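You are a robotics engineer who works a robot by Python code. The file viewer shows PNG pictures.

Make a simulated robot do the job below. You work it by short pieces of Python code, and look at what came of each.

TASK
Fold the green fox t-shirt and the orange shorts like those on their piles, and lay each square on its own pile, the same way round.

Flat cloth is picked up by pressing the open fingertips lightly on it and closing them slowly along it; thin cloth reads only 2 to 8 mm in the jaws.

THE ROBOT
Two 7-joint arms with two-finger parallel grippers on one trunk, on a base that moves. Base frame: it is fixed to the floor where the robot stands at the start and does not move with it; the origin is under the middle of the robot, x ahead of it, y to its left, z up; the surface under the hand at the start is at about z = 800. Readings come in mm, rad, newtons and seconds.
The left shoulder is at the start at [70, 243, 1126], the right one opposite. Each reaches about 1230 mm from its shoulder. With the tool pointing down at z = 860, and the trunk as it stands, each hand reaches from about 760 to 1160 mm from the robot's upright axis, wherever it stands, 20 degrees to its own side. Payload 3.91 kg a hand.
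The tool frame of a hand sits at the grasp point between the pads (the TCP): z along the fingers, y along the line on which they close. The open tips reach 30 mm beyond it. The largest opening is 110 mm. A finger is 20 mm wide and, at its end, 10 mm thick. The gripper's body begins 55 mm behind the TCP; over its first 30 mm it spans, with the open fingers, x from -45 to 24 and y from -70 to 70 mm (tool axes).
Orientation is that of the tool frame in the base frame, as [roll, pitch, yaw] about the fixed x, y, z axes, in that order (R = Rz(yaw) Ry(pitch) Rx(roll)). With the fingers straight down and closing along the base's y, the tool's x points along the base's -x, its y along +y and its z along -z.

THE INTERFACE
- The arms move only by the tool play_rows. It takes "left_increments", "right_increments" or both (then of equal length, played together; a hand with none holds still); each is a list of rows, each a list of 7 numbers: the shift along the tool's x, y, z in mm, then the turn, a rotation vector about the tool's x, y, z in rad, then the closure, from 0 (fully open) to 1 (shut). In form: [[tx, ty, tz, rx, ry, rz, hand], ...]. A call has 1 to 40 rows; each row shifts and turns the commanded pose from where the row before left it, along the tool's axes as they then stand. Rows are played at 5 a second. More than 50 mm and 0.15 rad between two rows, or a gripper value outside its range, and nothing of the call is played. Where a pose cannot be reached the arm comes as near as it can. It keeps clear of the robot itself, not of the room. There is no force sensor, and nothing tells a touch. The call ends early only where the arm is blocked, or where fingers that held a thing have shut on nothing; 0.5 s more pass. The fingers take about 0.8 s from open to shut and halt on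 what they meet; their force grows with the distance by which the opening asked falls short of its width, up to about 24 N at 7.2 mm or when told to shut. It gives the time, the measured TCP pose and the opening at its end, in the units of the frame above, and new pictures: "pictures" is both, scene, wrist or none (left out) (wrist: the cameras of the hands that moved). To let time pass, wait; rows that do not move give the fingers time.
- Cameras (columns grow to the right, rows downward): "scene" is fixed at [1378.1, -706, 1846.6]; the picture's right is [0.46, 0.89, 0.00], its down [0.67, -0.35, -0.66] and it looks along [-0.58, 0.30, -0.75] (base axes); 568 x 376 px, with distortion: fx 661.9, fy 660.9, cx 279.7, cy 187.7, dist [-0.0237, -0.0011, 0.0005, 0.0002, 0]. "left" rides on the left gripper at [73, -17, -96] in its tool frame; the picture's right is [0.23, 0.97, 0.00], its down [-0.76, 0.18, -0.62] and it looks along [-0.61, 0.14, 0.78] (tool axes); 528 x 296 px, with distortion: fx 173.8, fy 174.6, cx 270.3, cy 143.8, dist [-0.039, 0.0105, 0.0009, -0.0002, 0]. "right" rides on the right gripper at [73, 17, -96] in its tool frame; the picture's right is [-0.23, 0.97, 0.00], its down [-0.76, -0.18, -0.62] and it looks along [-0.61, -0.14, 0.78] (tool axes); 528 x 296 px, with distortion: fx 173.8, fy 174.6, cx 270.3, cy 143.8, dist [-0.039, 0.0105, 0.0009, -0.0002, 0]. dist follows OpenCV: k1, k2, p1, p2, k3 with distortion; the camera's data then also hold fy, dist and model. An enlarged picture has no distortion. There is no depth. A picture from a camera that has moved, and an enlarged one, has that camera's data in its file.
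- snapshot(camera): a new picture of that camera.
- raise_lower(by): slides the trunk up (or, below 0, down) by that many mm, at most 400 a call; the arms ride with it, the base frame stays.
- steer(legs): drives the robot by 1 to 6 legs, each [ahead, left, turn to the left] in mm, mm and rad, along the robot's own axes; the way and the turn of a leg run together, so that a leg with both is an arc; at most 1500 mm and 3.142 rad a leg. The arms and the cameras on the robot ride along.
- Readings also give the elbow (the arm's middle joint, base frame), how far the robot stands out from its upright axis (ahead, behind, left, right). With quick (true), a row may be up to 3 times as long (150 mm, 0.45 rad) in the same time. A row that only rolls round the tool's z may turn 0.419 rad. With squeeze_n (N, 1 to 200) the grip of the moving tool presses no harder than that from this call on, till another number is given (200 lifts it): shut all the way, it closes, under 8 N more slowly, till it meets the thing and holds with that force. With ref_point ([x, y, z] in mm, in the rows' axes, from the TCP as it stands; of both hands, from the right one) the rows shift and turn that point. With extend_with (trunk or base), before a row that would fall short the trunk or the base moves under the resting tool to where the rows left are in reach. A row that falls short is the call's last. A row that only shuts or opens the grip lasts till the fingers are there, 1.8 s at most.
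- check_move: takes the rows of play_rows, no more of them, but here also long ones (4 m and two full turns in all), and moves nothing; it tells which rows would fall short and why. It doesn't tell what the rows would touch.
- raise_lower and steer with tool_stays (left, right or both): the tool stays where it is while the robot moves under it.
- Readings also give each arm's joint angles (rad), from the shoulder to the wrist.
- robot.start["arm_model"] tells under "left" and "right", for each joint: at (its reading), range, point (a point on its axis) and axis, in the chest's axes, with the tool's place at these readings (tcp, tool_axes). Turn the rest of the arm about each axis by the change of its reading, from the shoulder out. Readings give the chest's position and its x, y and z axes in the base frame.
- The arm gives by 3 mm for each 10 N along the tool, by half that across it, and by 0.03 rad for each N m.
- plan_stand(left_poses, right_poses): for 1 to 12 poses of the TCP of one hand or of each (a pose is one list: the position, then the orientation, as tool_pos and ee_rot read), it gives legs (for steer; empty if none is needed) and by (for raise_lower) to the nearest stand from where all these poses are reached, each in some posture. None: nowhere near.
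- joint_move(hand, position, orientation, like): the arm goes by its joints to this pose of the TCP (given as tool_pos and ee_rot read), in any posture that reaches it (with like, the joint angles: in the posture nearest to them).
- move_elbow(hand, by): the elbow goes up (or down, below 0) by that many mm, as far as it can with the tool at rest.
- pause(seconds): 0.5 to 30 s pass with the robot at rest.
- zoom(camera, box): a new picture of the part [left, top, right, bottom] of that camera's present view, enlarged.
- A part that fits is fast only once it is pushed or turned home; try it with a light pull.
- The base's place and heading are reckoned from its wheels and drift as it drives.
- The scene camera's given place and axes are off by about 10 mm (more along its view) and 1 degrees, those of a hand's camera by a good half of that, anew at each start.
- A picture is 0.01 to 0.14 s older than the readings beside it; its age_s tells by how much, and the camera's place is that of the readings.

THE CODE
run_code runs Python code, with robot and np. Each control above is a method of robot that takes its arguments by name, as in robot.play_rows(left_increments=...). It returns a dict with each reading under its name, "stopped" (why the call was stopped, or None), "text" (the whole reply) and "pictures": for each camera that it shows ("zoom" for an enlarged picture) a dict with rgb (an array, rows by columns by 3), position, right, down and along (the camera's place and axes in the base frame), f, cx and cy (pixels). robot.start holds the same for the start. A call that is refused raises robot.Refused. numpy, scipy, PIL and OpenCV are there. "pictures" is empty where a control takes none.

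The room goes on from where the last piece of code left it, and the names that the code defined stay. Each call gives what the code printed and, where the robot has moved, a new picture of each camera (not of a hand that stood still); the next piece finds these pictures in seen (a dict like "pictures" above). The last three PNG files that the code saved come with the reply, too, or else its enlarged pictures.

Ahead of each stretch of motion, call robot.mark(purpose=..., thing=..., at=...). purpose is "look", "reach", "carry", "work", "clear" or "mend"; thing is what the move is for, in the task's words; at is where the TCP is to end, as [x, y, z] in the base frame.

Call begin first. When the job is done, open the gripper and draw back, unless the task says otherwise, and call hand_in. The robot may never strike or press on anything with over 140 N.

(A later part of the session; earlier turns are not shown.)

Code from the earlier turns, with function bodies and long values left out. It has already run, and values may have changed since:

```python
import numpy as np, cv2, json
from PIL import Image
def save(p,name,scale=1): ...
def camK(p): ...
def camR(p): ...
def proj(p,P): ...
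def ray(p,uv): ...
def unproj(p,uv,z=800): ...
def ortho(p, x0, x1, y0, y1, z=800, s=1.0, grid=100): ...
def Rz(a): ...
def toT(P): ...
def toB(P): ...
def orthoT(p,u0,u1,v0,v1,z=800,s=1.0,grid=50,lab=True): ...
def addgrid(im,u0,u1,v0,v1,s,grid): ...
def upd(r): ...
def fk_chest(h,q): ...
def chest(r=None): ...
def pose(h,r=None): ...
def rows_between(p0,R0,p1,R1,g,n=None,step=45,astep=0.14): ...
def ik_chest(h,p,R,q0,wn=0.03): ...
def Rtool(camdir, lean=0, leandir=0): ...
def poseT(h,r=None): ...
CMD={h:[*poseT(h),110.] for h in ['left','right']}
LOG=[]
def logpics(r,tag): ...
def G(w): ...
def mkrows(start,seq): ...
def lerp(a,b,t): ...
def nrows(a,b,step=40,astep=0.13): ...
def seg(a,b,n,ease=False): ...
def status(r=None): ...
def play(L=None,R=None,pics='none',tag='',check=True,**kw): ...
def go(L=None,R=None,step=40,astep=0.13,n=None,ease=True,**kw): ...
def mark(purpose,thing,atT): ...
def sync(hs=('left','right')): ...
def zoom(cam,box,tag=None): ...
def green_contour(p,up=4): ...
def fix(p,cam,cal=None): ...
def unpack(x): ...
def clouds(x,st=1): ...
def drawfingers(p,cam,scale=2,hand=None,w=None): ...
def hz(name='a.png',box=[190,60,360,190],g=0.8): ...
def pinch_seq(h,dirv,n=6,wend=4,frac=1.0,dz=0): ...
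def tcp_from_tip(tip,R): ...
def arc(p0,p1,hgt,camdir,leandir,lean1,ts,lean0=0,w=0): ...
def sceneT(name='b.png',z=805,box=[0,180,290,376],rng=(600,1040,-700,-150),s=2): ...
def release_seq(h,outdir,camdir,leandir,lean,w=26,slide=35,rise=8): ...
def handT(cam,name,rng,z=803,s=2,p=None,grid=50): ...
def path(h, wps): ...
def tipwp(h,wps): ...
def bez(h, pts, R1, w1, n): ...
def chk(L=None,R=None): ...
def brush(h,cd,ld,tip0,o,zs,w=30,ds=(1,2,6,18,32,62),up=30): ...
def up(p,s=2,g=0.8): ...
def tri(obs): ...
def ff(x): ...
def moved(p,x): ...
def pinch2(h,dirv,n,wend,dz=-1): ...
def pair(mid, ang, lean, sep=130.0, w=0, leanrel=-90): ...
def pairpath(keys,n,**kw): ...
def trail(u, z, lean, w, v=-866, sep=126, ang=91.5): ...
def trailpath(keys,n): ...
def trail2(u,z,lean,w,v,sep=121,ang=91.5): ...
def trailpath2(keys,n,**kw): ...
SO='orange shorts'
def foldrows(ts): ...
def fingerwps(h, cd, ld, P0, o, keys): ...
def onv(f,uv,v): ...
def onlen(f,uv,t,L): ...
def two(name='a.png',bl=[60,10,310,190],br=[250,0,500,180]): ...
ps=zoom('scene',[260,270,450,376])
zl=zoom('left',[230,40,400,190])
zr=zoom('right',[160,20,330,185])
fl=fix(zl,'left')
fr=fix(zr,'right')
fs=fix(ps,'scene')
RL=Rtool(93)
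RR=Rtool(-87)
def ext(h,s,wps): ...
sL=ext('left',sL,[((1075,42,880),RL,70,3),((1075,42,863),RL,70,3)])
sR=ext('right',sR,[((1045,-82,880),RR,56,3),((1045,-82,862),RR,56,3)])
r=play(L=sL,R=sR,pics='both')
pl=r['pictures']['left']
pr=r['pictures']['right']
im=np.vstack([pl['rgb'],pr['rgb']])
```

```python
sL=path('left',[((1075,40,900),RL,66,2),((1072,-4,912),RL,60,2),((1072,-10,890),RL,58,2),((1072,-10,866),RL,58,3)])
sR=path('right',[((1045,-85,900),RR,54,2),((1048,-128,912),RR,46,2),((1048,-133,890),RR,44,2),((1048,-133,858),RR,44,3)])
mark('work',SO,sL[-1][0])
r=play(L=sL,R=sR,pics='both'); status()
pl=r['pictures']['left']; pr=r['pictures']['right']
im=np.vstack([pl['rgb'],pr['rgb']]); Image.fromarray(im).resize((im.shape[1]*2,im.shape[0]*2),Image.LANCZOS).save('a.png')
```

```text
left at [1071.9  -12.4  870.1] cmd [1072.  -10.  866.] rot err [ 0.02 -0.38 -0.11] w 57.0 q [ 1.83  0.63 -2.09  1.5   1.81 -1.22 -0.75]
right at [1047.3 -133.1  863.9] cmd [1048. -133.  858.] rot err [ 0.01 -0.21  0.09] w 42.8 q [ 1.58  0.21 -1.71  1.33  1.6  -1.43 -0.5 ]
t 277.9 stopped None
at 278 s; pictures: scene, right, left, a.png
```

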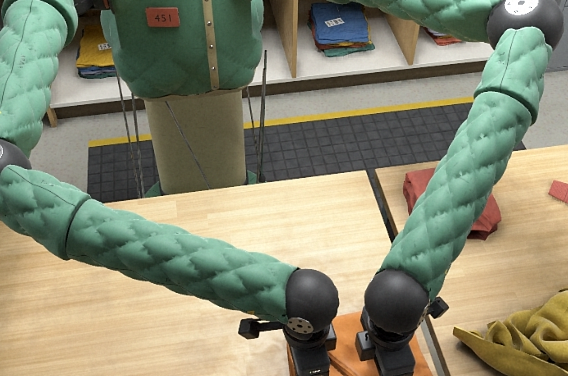

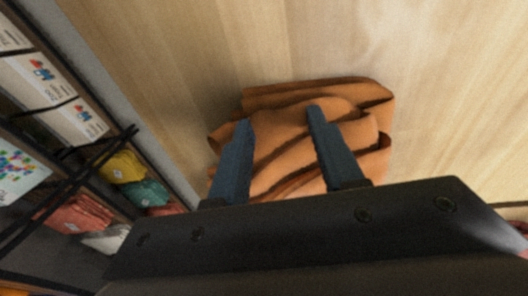

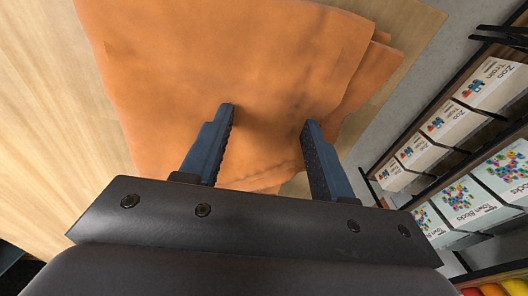

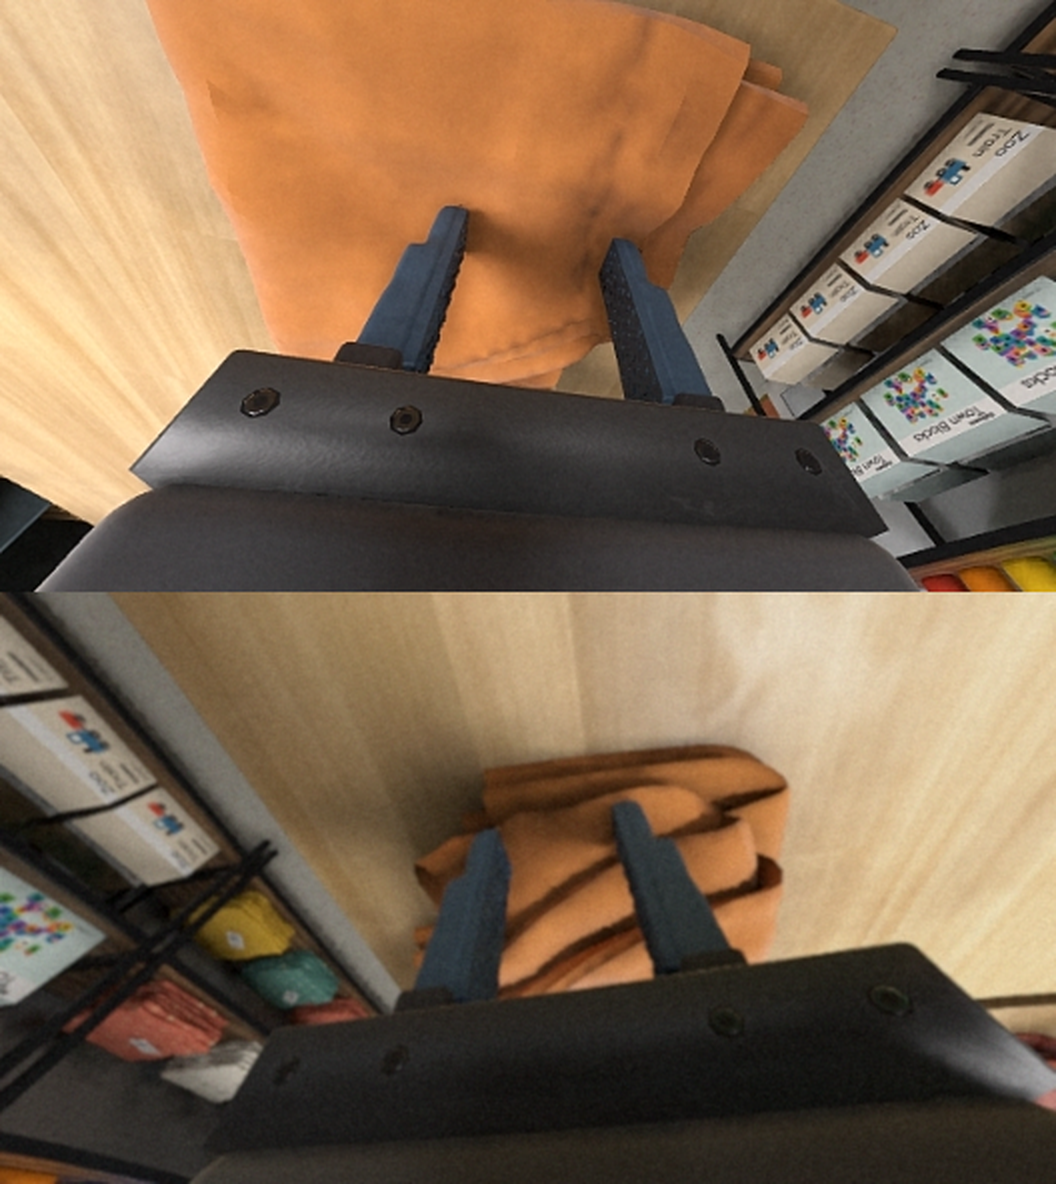

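```python
sL=bez('left',[(1072,-10,930),(1055,20,985)],RL,80,7); sR=bez('right',[(1048,-133,930),(1045,-140,985)],RR,80,7)
mark('clear',SO,sL[-1][0])
r=play(L=sL,R=sR,pics='both'); status()
zl=zoom('left',[180,20,400,190]); zr=zoom('right',[160,40,380,200]); save(zl,'a.png',2); save(zr,'c.png',2)
Image.fromarray(np.hstack([orthoT(fix(p,c),920,1200,-190,110,z=842,s=2,grid=20) for p,c in ((zl,'left'),(zr,'right'))])).save('b.png')
```

```text
left at [1054.    17.2  987.1] cmd [1055.   20.  985.] rot err [ 0.02 -0.32 -0.11] w 80.0 q [ 1.97  0.7  -2.06  1.55  1.87 -1.35 -0.78]
right at [1044.8 -138.8  984.9] cmd [1045. -140.  985.] rot err [-0.22 -0.1  -0.02] w 79.8 q [ 1.7   0.23 -1.65  1.35  1.69 -1.55 -0.5 ]
t 279.8 stopped None
at 280 s; pictures: scene, right, left, a.png, c.png, b.png
```

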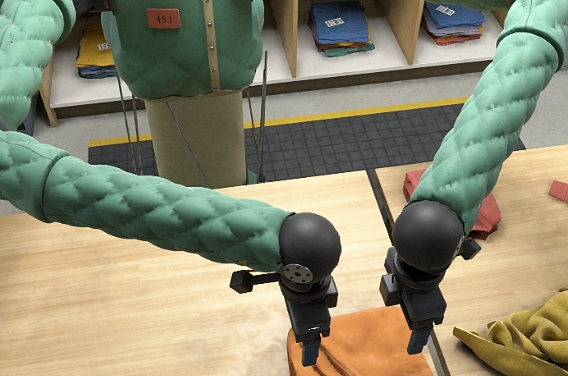

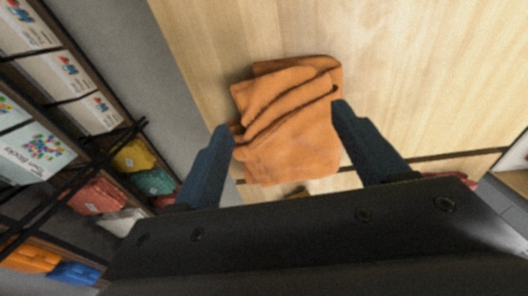

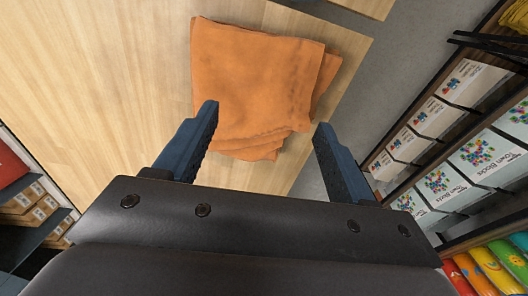

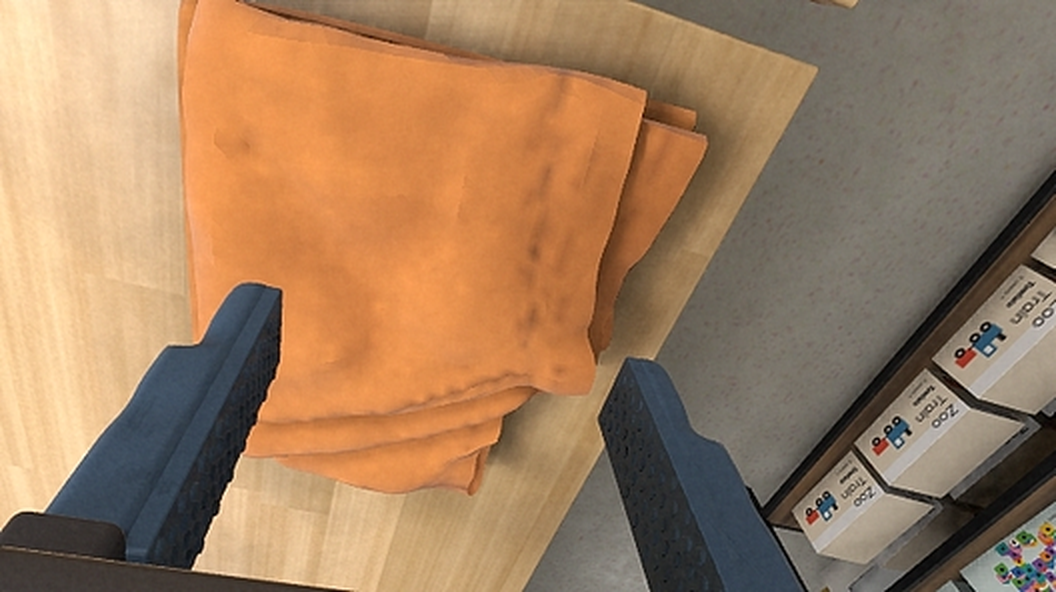

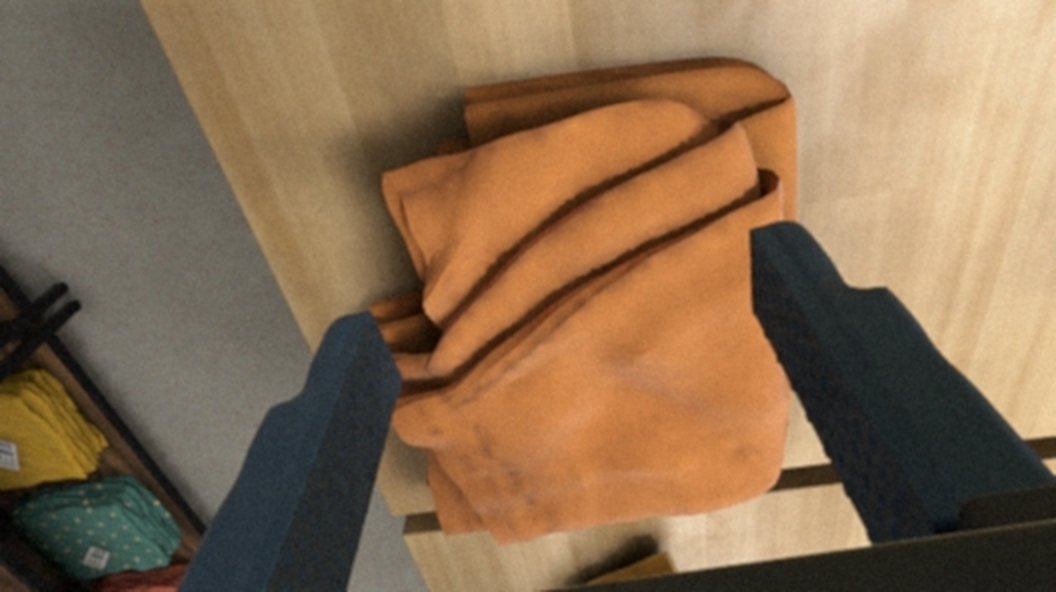

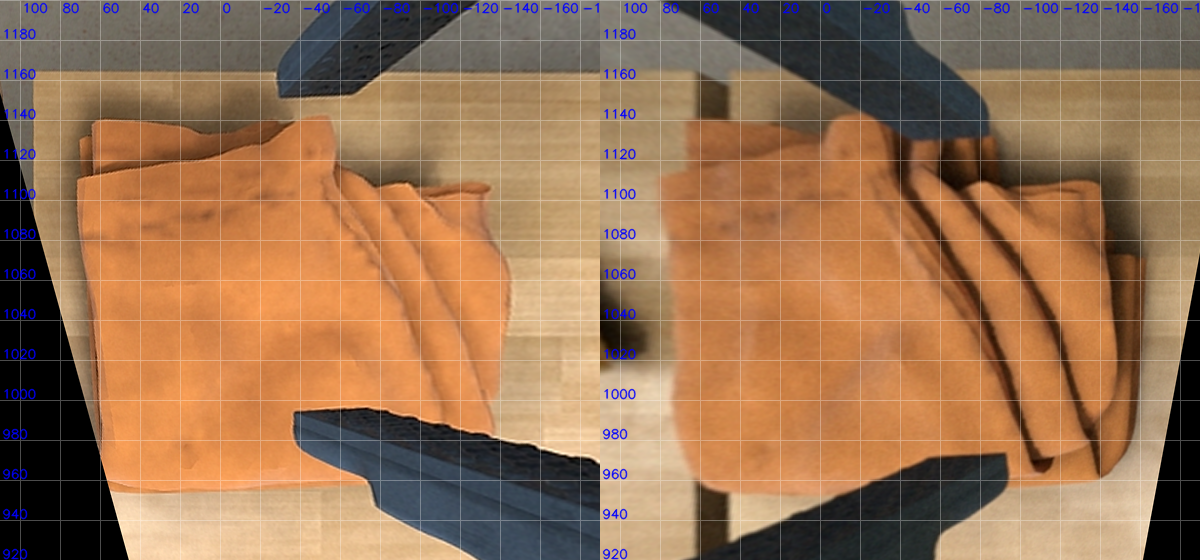

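```python
fl=fix(zl,'left'); fr=fix(zr,'right')
for nm,a,b in (('waist corner',(590,393),(392,412)),('band root',(535,388),(440,390)),('waist L top',(646,91),(500,543)),('waist L lower',(708,137),(442,535)),('dimple',(238,148),(745,455)),('leg notch',(500,440),(425,312)),('leg corner',(473,494),(383,174))):
    print(nm,tri([(fl,np.array(a)/2),(fr,np.array(b)/2)]))
# which earlier pictures show the green pile best
c=toB(np.array([[765,-865,850.]]))
L=[]
for i,l in enumerate(LOG):
    if l['cam']=='scene': continue
    p=l['p']; uv=proj(p,c)[0]; dd=(c[0]-p['position'])@p['along']
    if dd>0 and 0<uv[0]<528 and 0<uv[1]<296: L.append((i,l['cam'],round(float(np.linalg.norm(c[0]-p['position']))),uv.round(0).tolist()))
print(L[-25:])
```

```text
waist corner (array([1133.77,  -41.67,  860.48]), [1.1, 1.1])
band root (array([1110.26,  -47.6 ,  857.17]), [1.0, 1.0])
waist L top (array([1108.41,   71.92,  848.59]), [0.0, 0.0])
waist L lower (array([1139.66,   64.18,  844.  ]), [1.1, 1.1])
dimple (array([976.75,  19.11, 854.67]), [0.9, 0.9])
leg notch (array([1106.51,  -84.71,  852.17]), [0.6, 0.6])
leg corner (array([1109.05, -138.  ,  837.74]), [0.3, 0.3])
[(78, 'left', 195, [285.0, 170.0]), (80, 'right', 199, [250.0, 171.0]), (81, 'left', 197, [293.0, 170.0]), (83, 'right', 195, [249.0, 175.0]), (84, 'left', 194, [293.0, 173.0]), (86, 'right', 198, [243.0, 176.0]), (87, 'left', 195, [299.0, 173.0]), (89, 'right', 276, [264.0, 122.0]), (90, 'left', 274, [278.0, 119.0]), (92, 'right', 292, [244.0, 74.0]), (93, 'left', 656, [440.0, 180.0]), (96, 'left', 935, [413.0, 286.0]), (98, 'left', 853, [422.0, 105.0]), (104, 'left', 631, [82.0, 20.0]), (108, 'right', 412, [512.0, 258.0]), (135, 'right', 375, [480.0, 212.0]), (139, 'left', 467, [237.0, 279.0]), (147, 'left', 459, [241.0, 273.0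]), (149, 'left', 449, [232.0, 289.0]), (151, 'left', 556, [169.0, 191.0]), (153, 'left', 580, [140.0, 189.0]), (155, 'left', 563, [11.0, 282.0]), (158, 'left', 530, [164.0, 255.0]), (167, 'left', 739, [120.0, 249.0]), (191, 'left', 1018, [145.0, 267.0])]
at 280 s; pictures: none, as the robot has not moved
```

```python
ims=[orthoT(fix(LOG[i]['p'],LOG[i]['cam']),600,930,-1010,-720,z=862,s=1.8,grid=50) for i in (89,90,92)]
Image.fromarray(np.hstack(ims)).save('a.png')
im=np.vstack([LOG[i]['p']['rgb'] for i in (90,92)]); Image.fromarray(im).resize((im.shape[1]*2,im.shape[0]*2),Image.LANCZOS).save('b.png')
c=toB(np.array([[765,-865,850.]]))
first=[(i,l['cam'],l['tag'],round(float(np.linalg.norm(c[0]-l['p']['position']))),proj(l['p'],c)[0].round(0).tolist()) for i,l in enumerate(LOG[:78]) if l['cam']!='scene' and (c[0]-l['p']['position'])@l['p']['along']>0 and 0<proj(l['p'],c)[0][0]<528 and 0<proj(l['p'],c)[0][1]<190]
print(first)
```

```text
[(38, 'right', '', 510, [86.0, 70.0]), (39, 'left', '', 575, [378.0, 162.0]), (41, 'right', '', 668, [71.0, 69.0]), (42, 'left', '', 720, [396.0, 151.0]), (47, 'right', '', 323, [157.0, 159.0]), (48, 'left', '', 323, [387.0, 158.0]), (50, 'right', '', 214, [273.0, 153.0]), (51, 'left', '', 211, [270.0, 154.0]), (53, 'right', '', 215, [288.0, 149.0]), (54, 'left', '', 212, [255.0, 149.0]), (56, 'right', '', 218, [310.0, 143.0]), (57, 'left', '', 215, [233.0, 143.0]), (59, 'right', '', 210, [348.0, 147.0]), (60, 'left', '', 207, [196.0, 144.0]), (62, 'right', '', 210, [384.0, 158.0]), (63, 'left', '', 196, [158.0, 146.0]), (65, 'right', '', 210, [397.0, 158.0]), (66, 'left', '', 199, [145.0, 147.0]), (68, 'right', '', 217, [407.0, 152.0]), (69, 'left', '', 208, [135.0, 144.0]), (71, 'right', '', 264, [269.0, 128.0]), (72, 'left', '', 260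, [275.0, 123.0]), (74, 'right', '', 200, [257.0, 165.0]), (75, 'left', '', 199, [284.0, 166.0]), (77, 'right', '', 195, [256.0, 169.0])]
at 280 s; pictures: a.png, b.png
```

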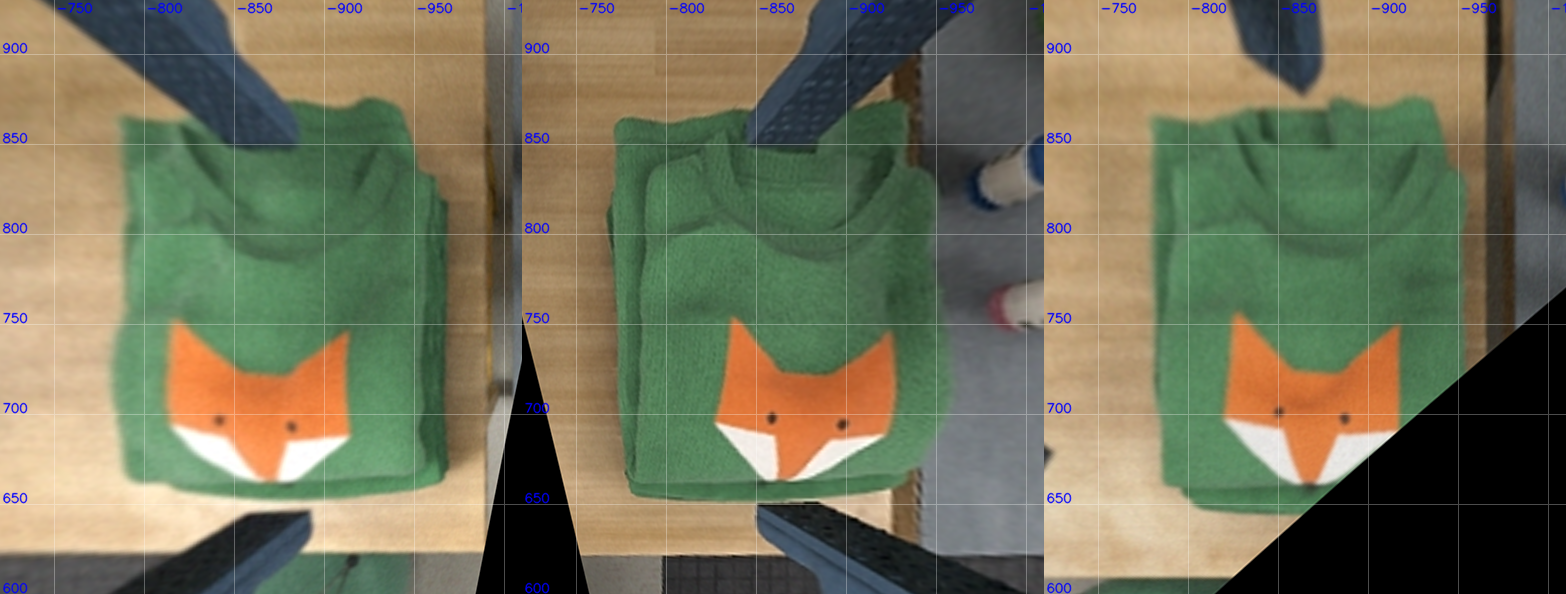

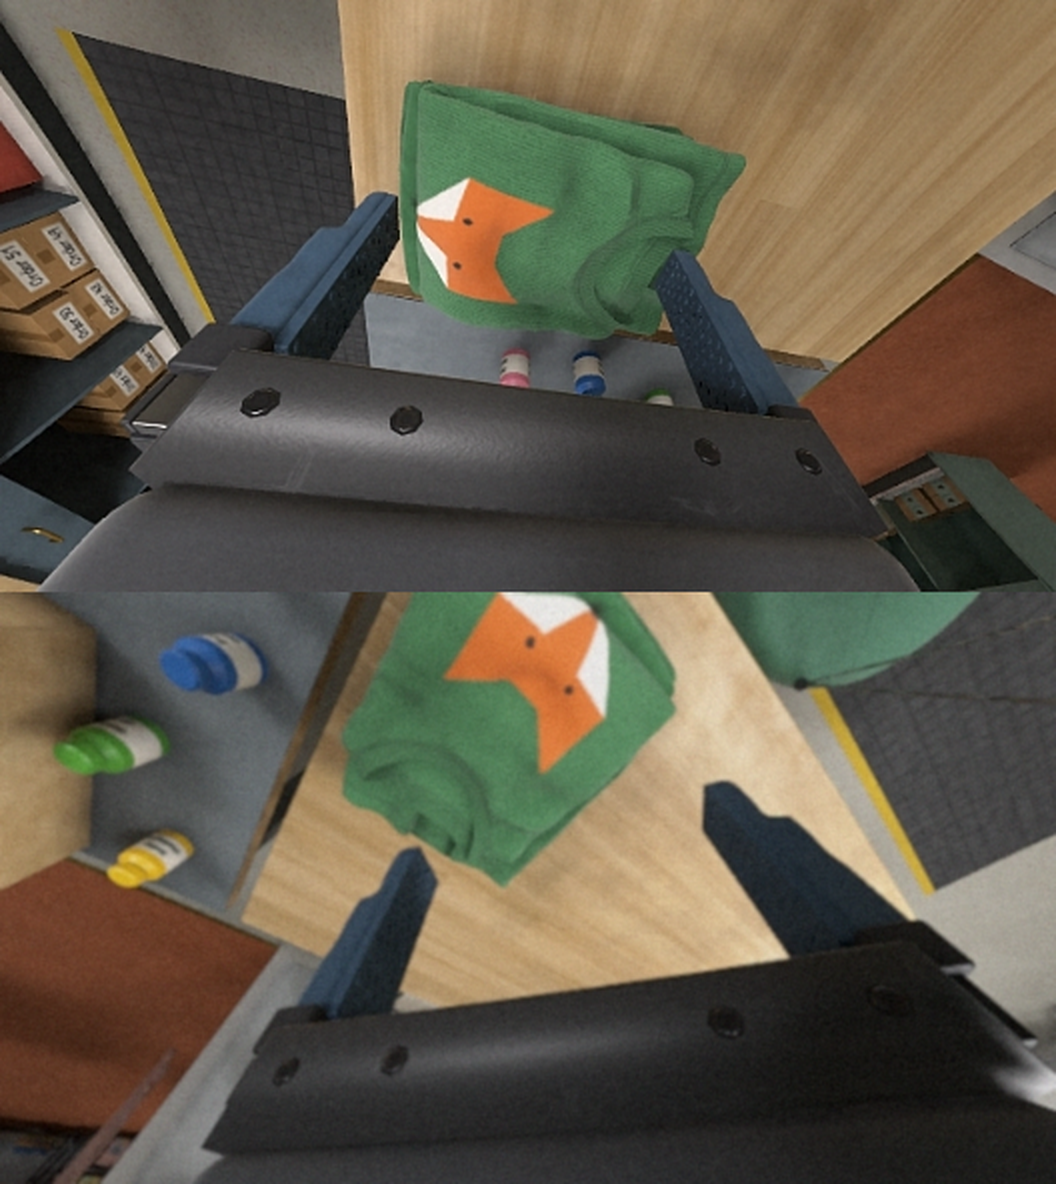

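```python
sL=bez('left',[(990,20,1060),(840,-20,1060)],Rtool(170),100,14); sR=bez('right',[(980,-260,1070),(800,-620,1070)],Rtool(-170),100,14)
chk(sL,sR)
print(max(np.linalg.norm(a[0]-b[0]) for a,b in zip(sR[:-1],sR[1:])))
```

```text
every row is in reach
52.281959723631225
at 280 s; pictures: scene
```

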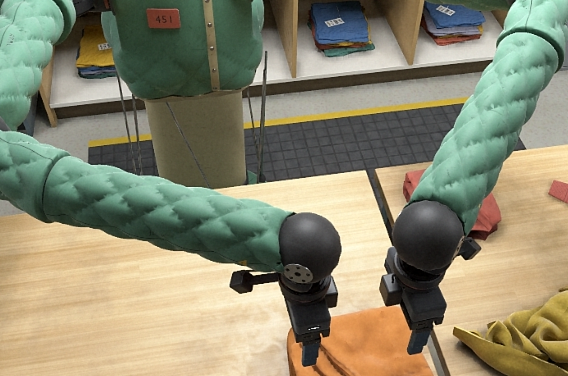

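```python
sL=bez('left',[(990,20,1060),(840,-20,1060)],Rtool(170),100,17); sR=bez('right',[(980,-260,1070),(800,-620,1070)],Rtool(-170),100,17)
mark('clear',SO,sL[-1][0])
r=play(L=sL,R=sR,pics='both'); status()
pl=r['pictures']['left']; pr=r['pictures']['right']
im=np.vstack([pl['rgb'],pr['rgb']]); Image.fromarray(im).resize((im.shape[1]*2,im.shape[0]*2),Image.LANCZOS).save('a.png')
ps=zoom('scene',[260,270,450,376]); save(ps,'c.png',2)
```

```text
left at [ 838.5  -21.9 1060.8] cmd [ 840.  -20. 1060.] rot err [ 0.34 -0.24 -0.11] w 99.8 q [ 2.29  0.85 -2.19  2.08  1.95 -1.33  0.85]
right at [ 800.3 -618.6 1071.8] cmd [ 800. -620. 1070.] rot err [-0.18 -0.15  0.17] w 98.7 q [ 1.93  1.22 -1.69  2.13  1.78 -1.69  0.74]
t 284.6 stopped None
at 285 s; pictures: scene, right, left, a.png, c.png
```

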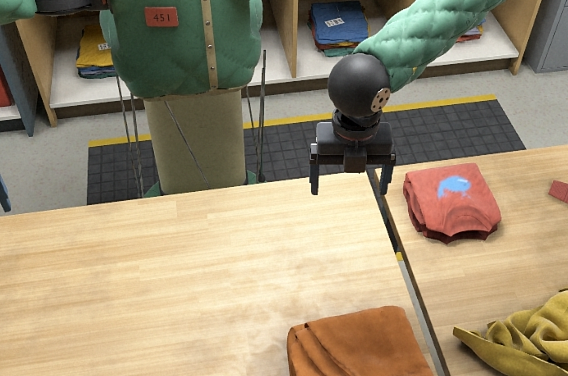

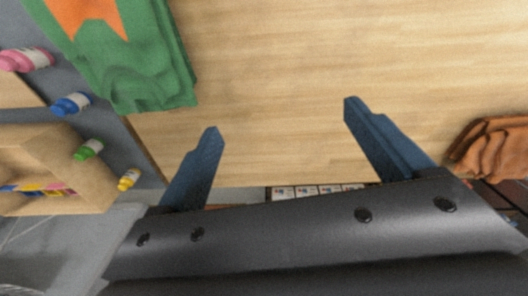

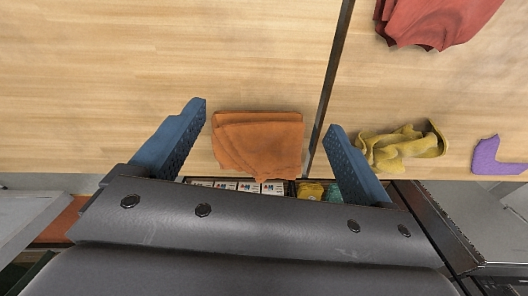

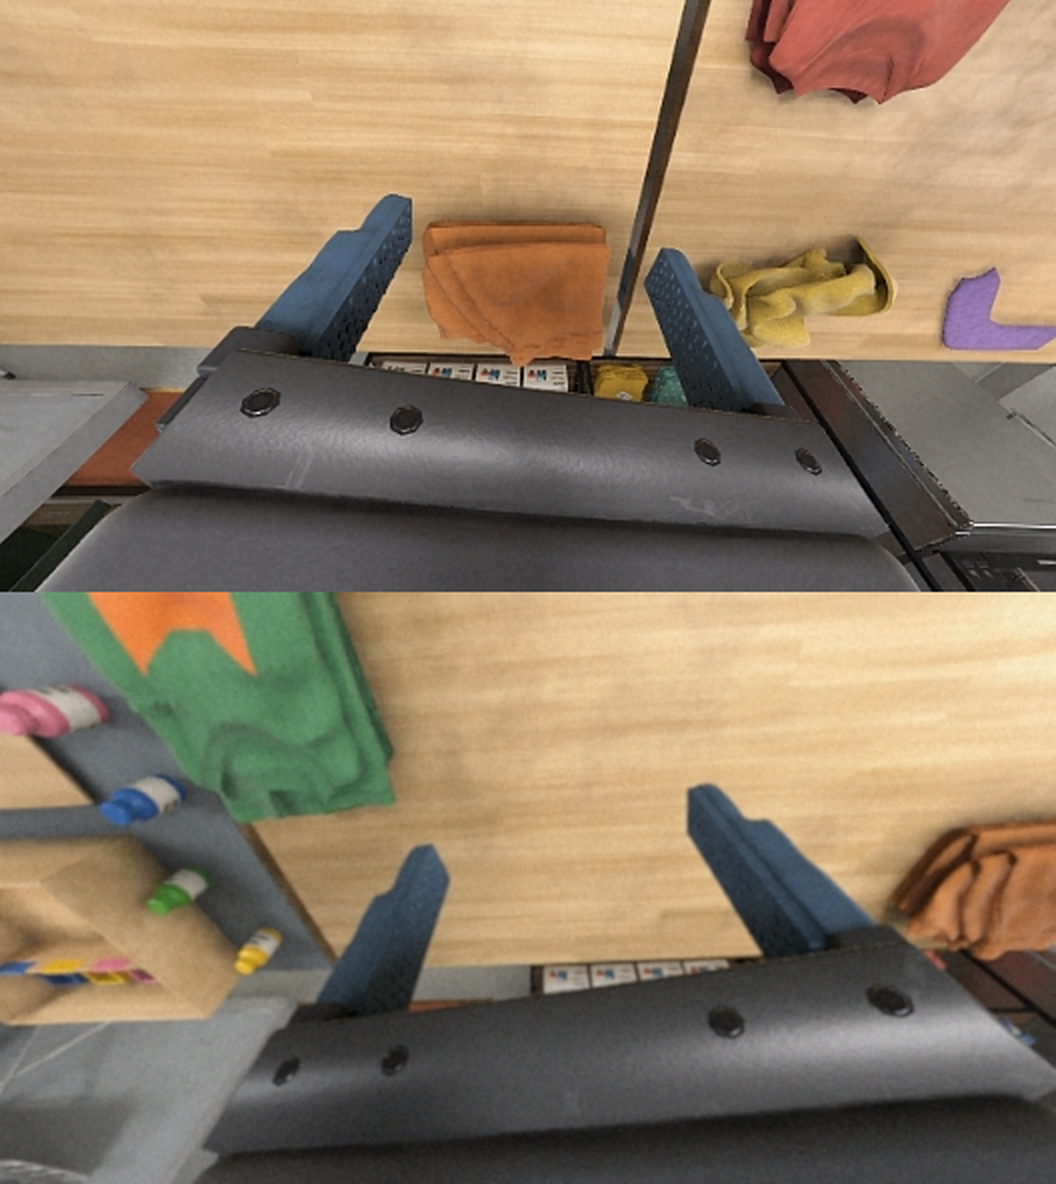

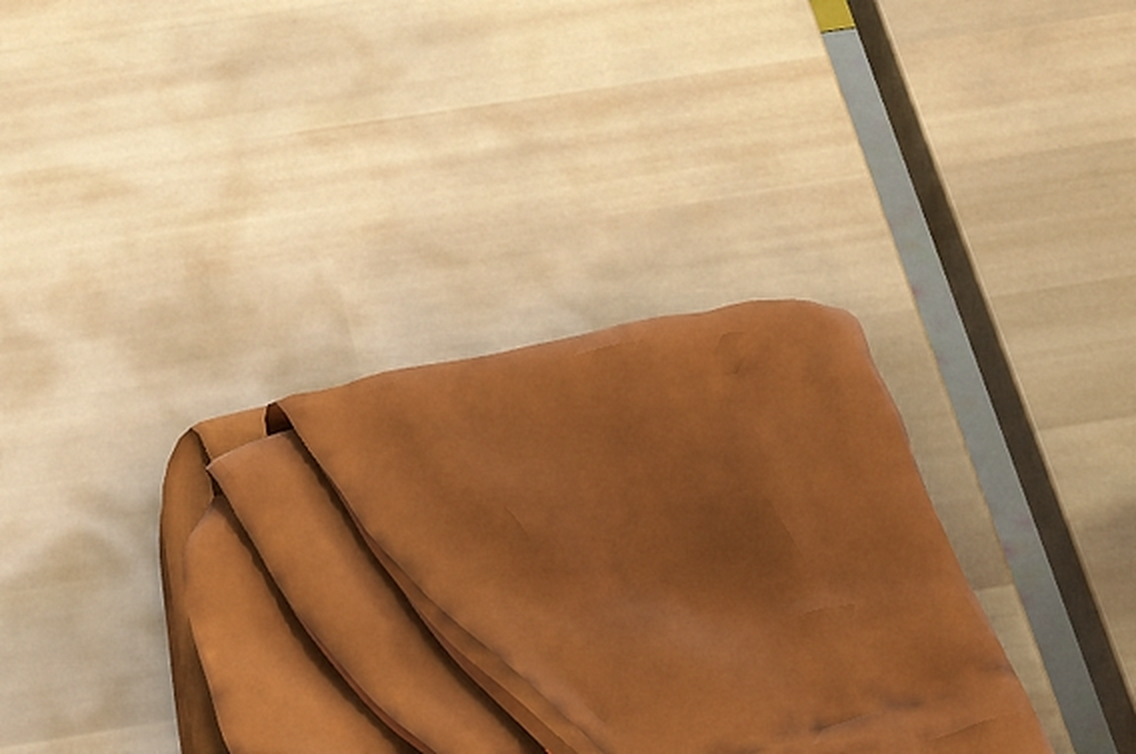

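```python
save(zoom('left',[195,100,325,190]),'a.png',2); save(zoom('right',[0,0,220,130]),'b.png',2)
```

```text
at 285 s; pictures: a.png, b.png
```

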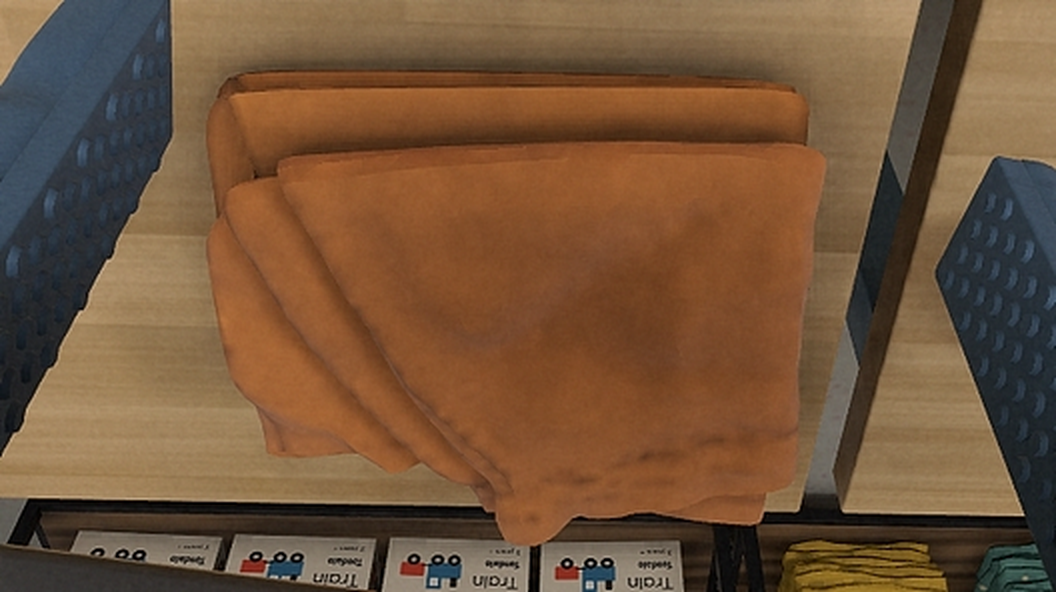

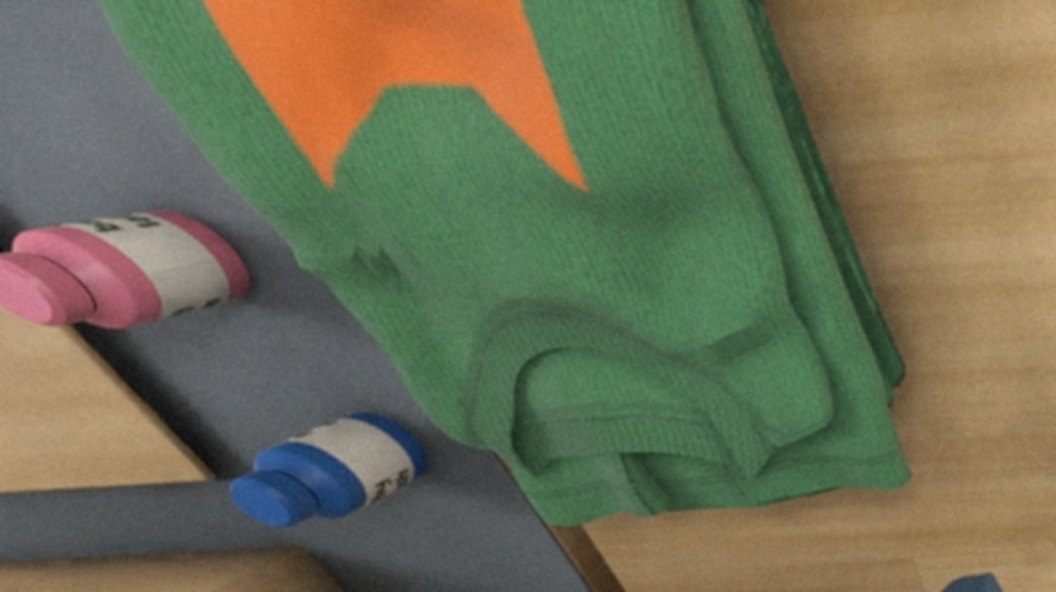

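Request:
hand_in()

```text
Handed in.
```

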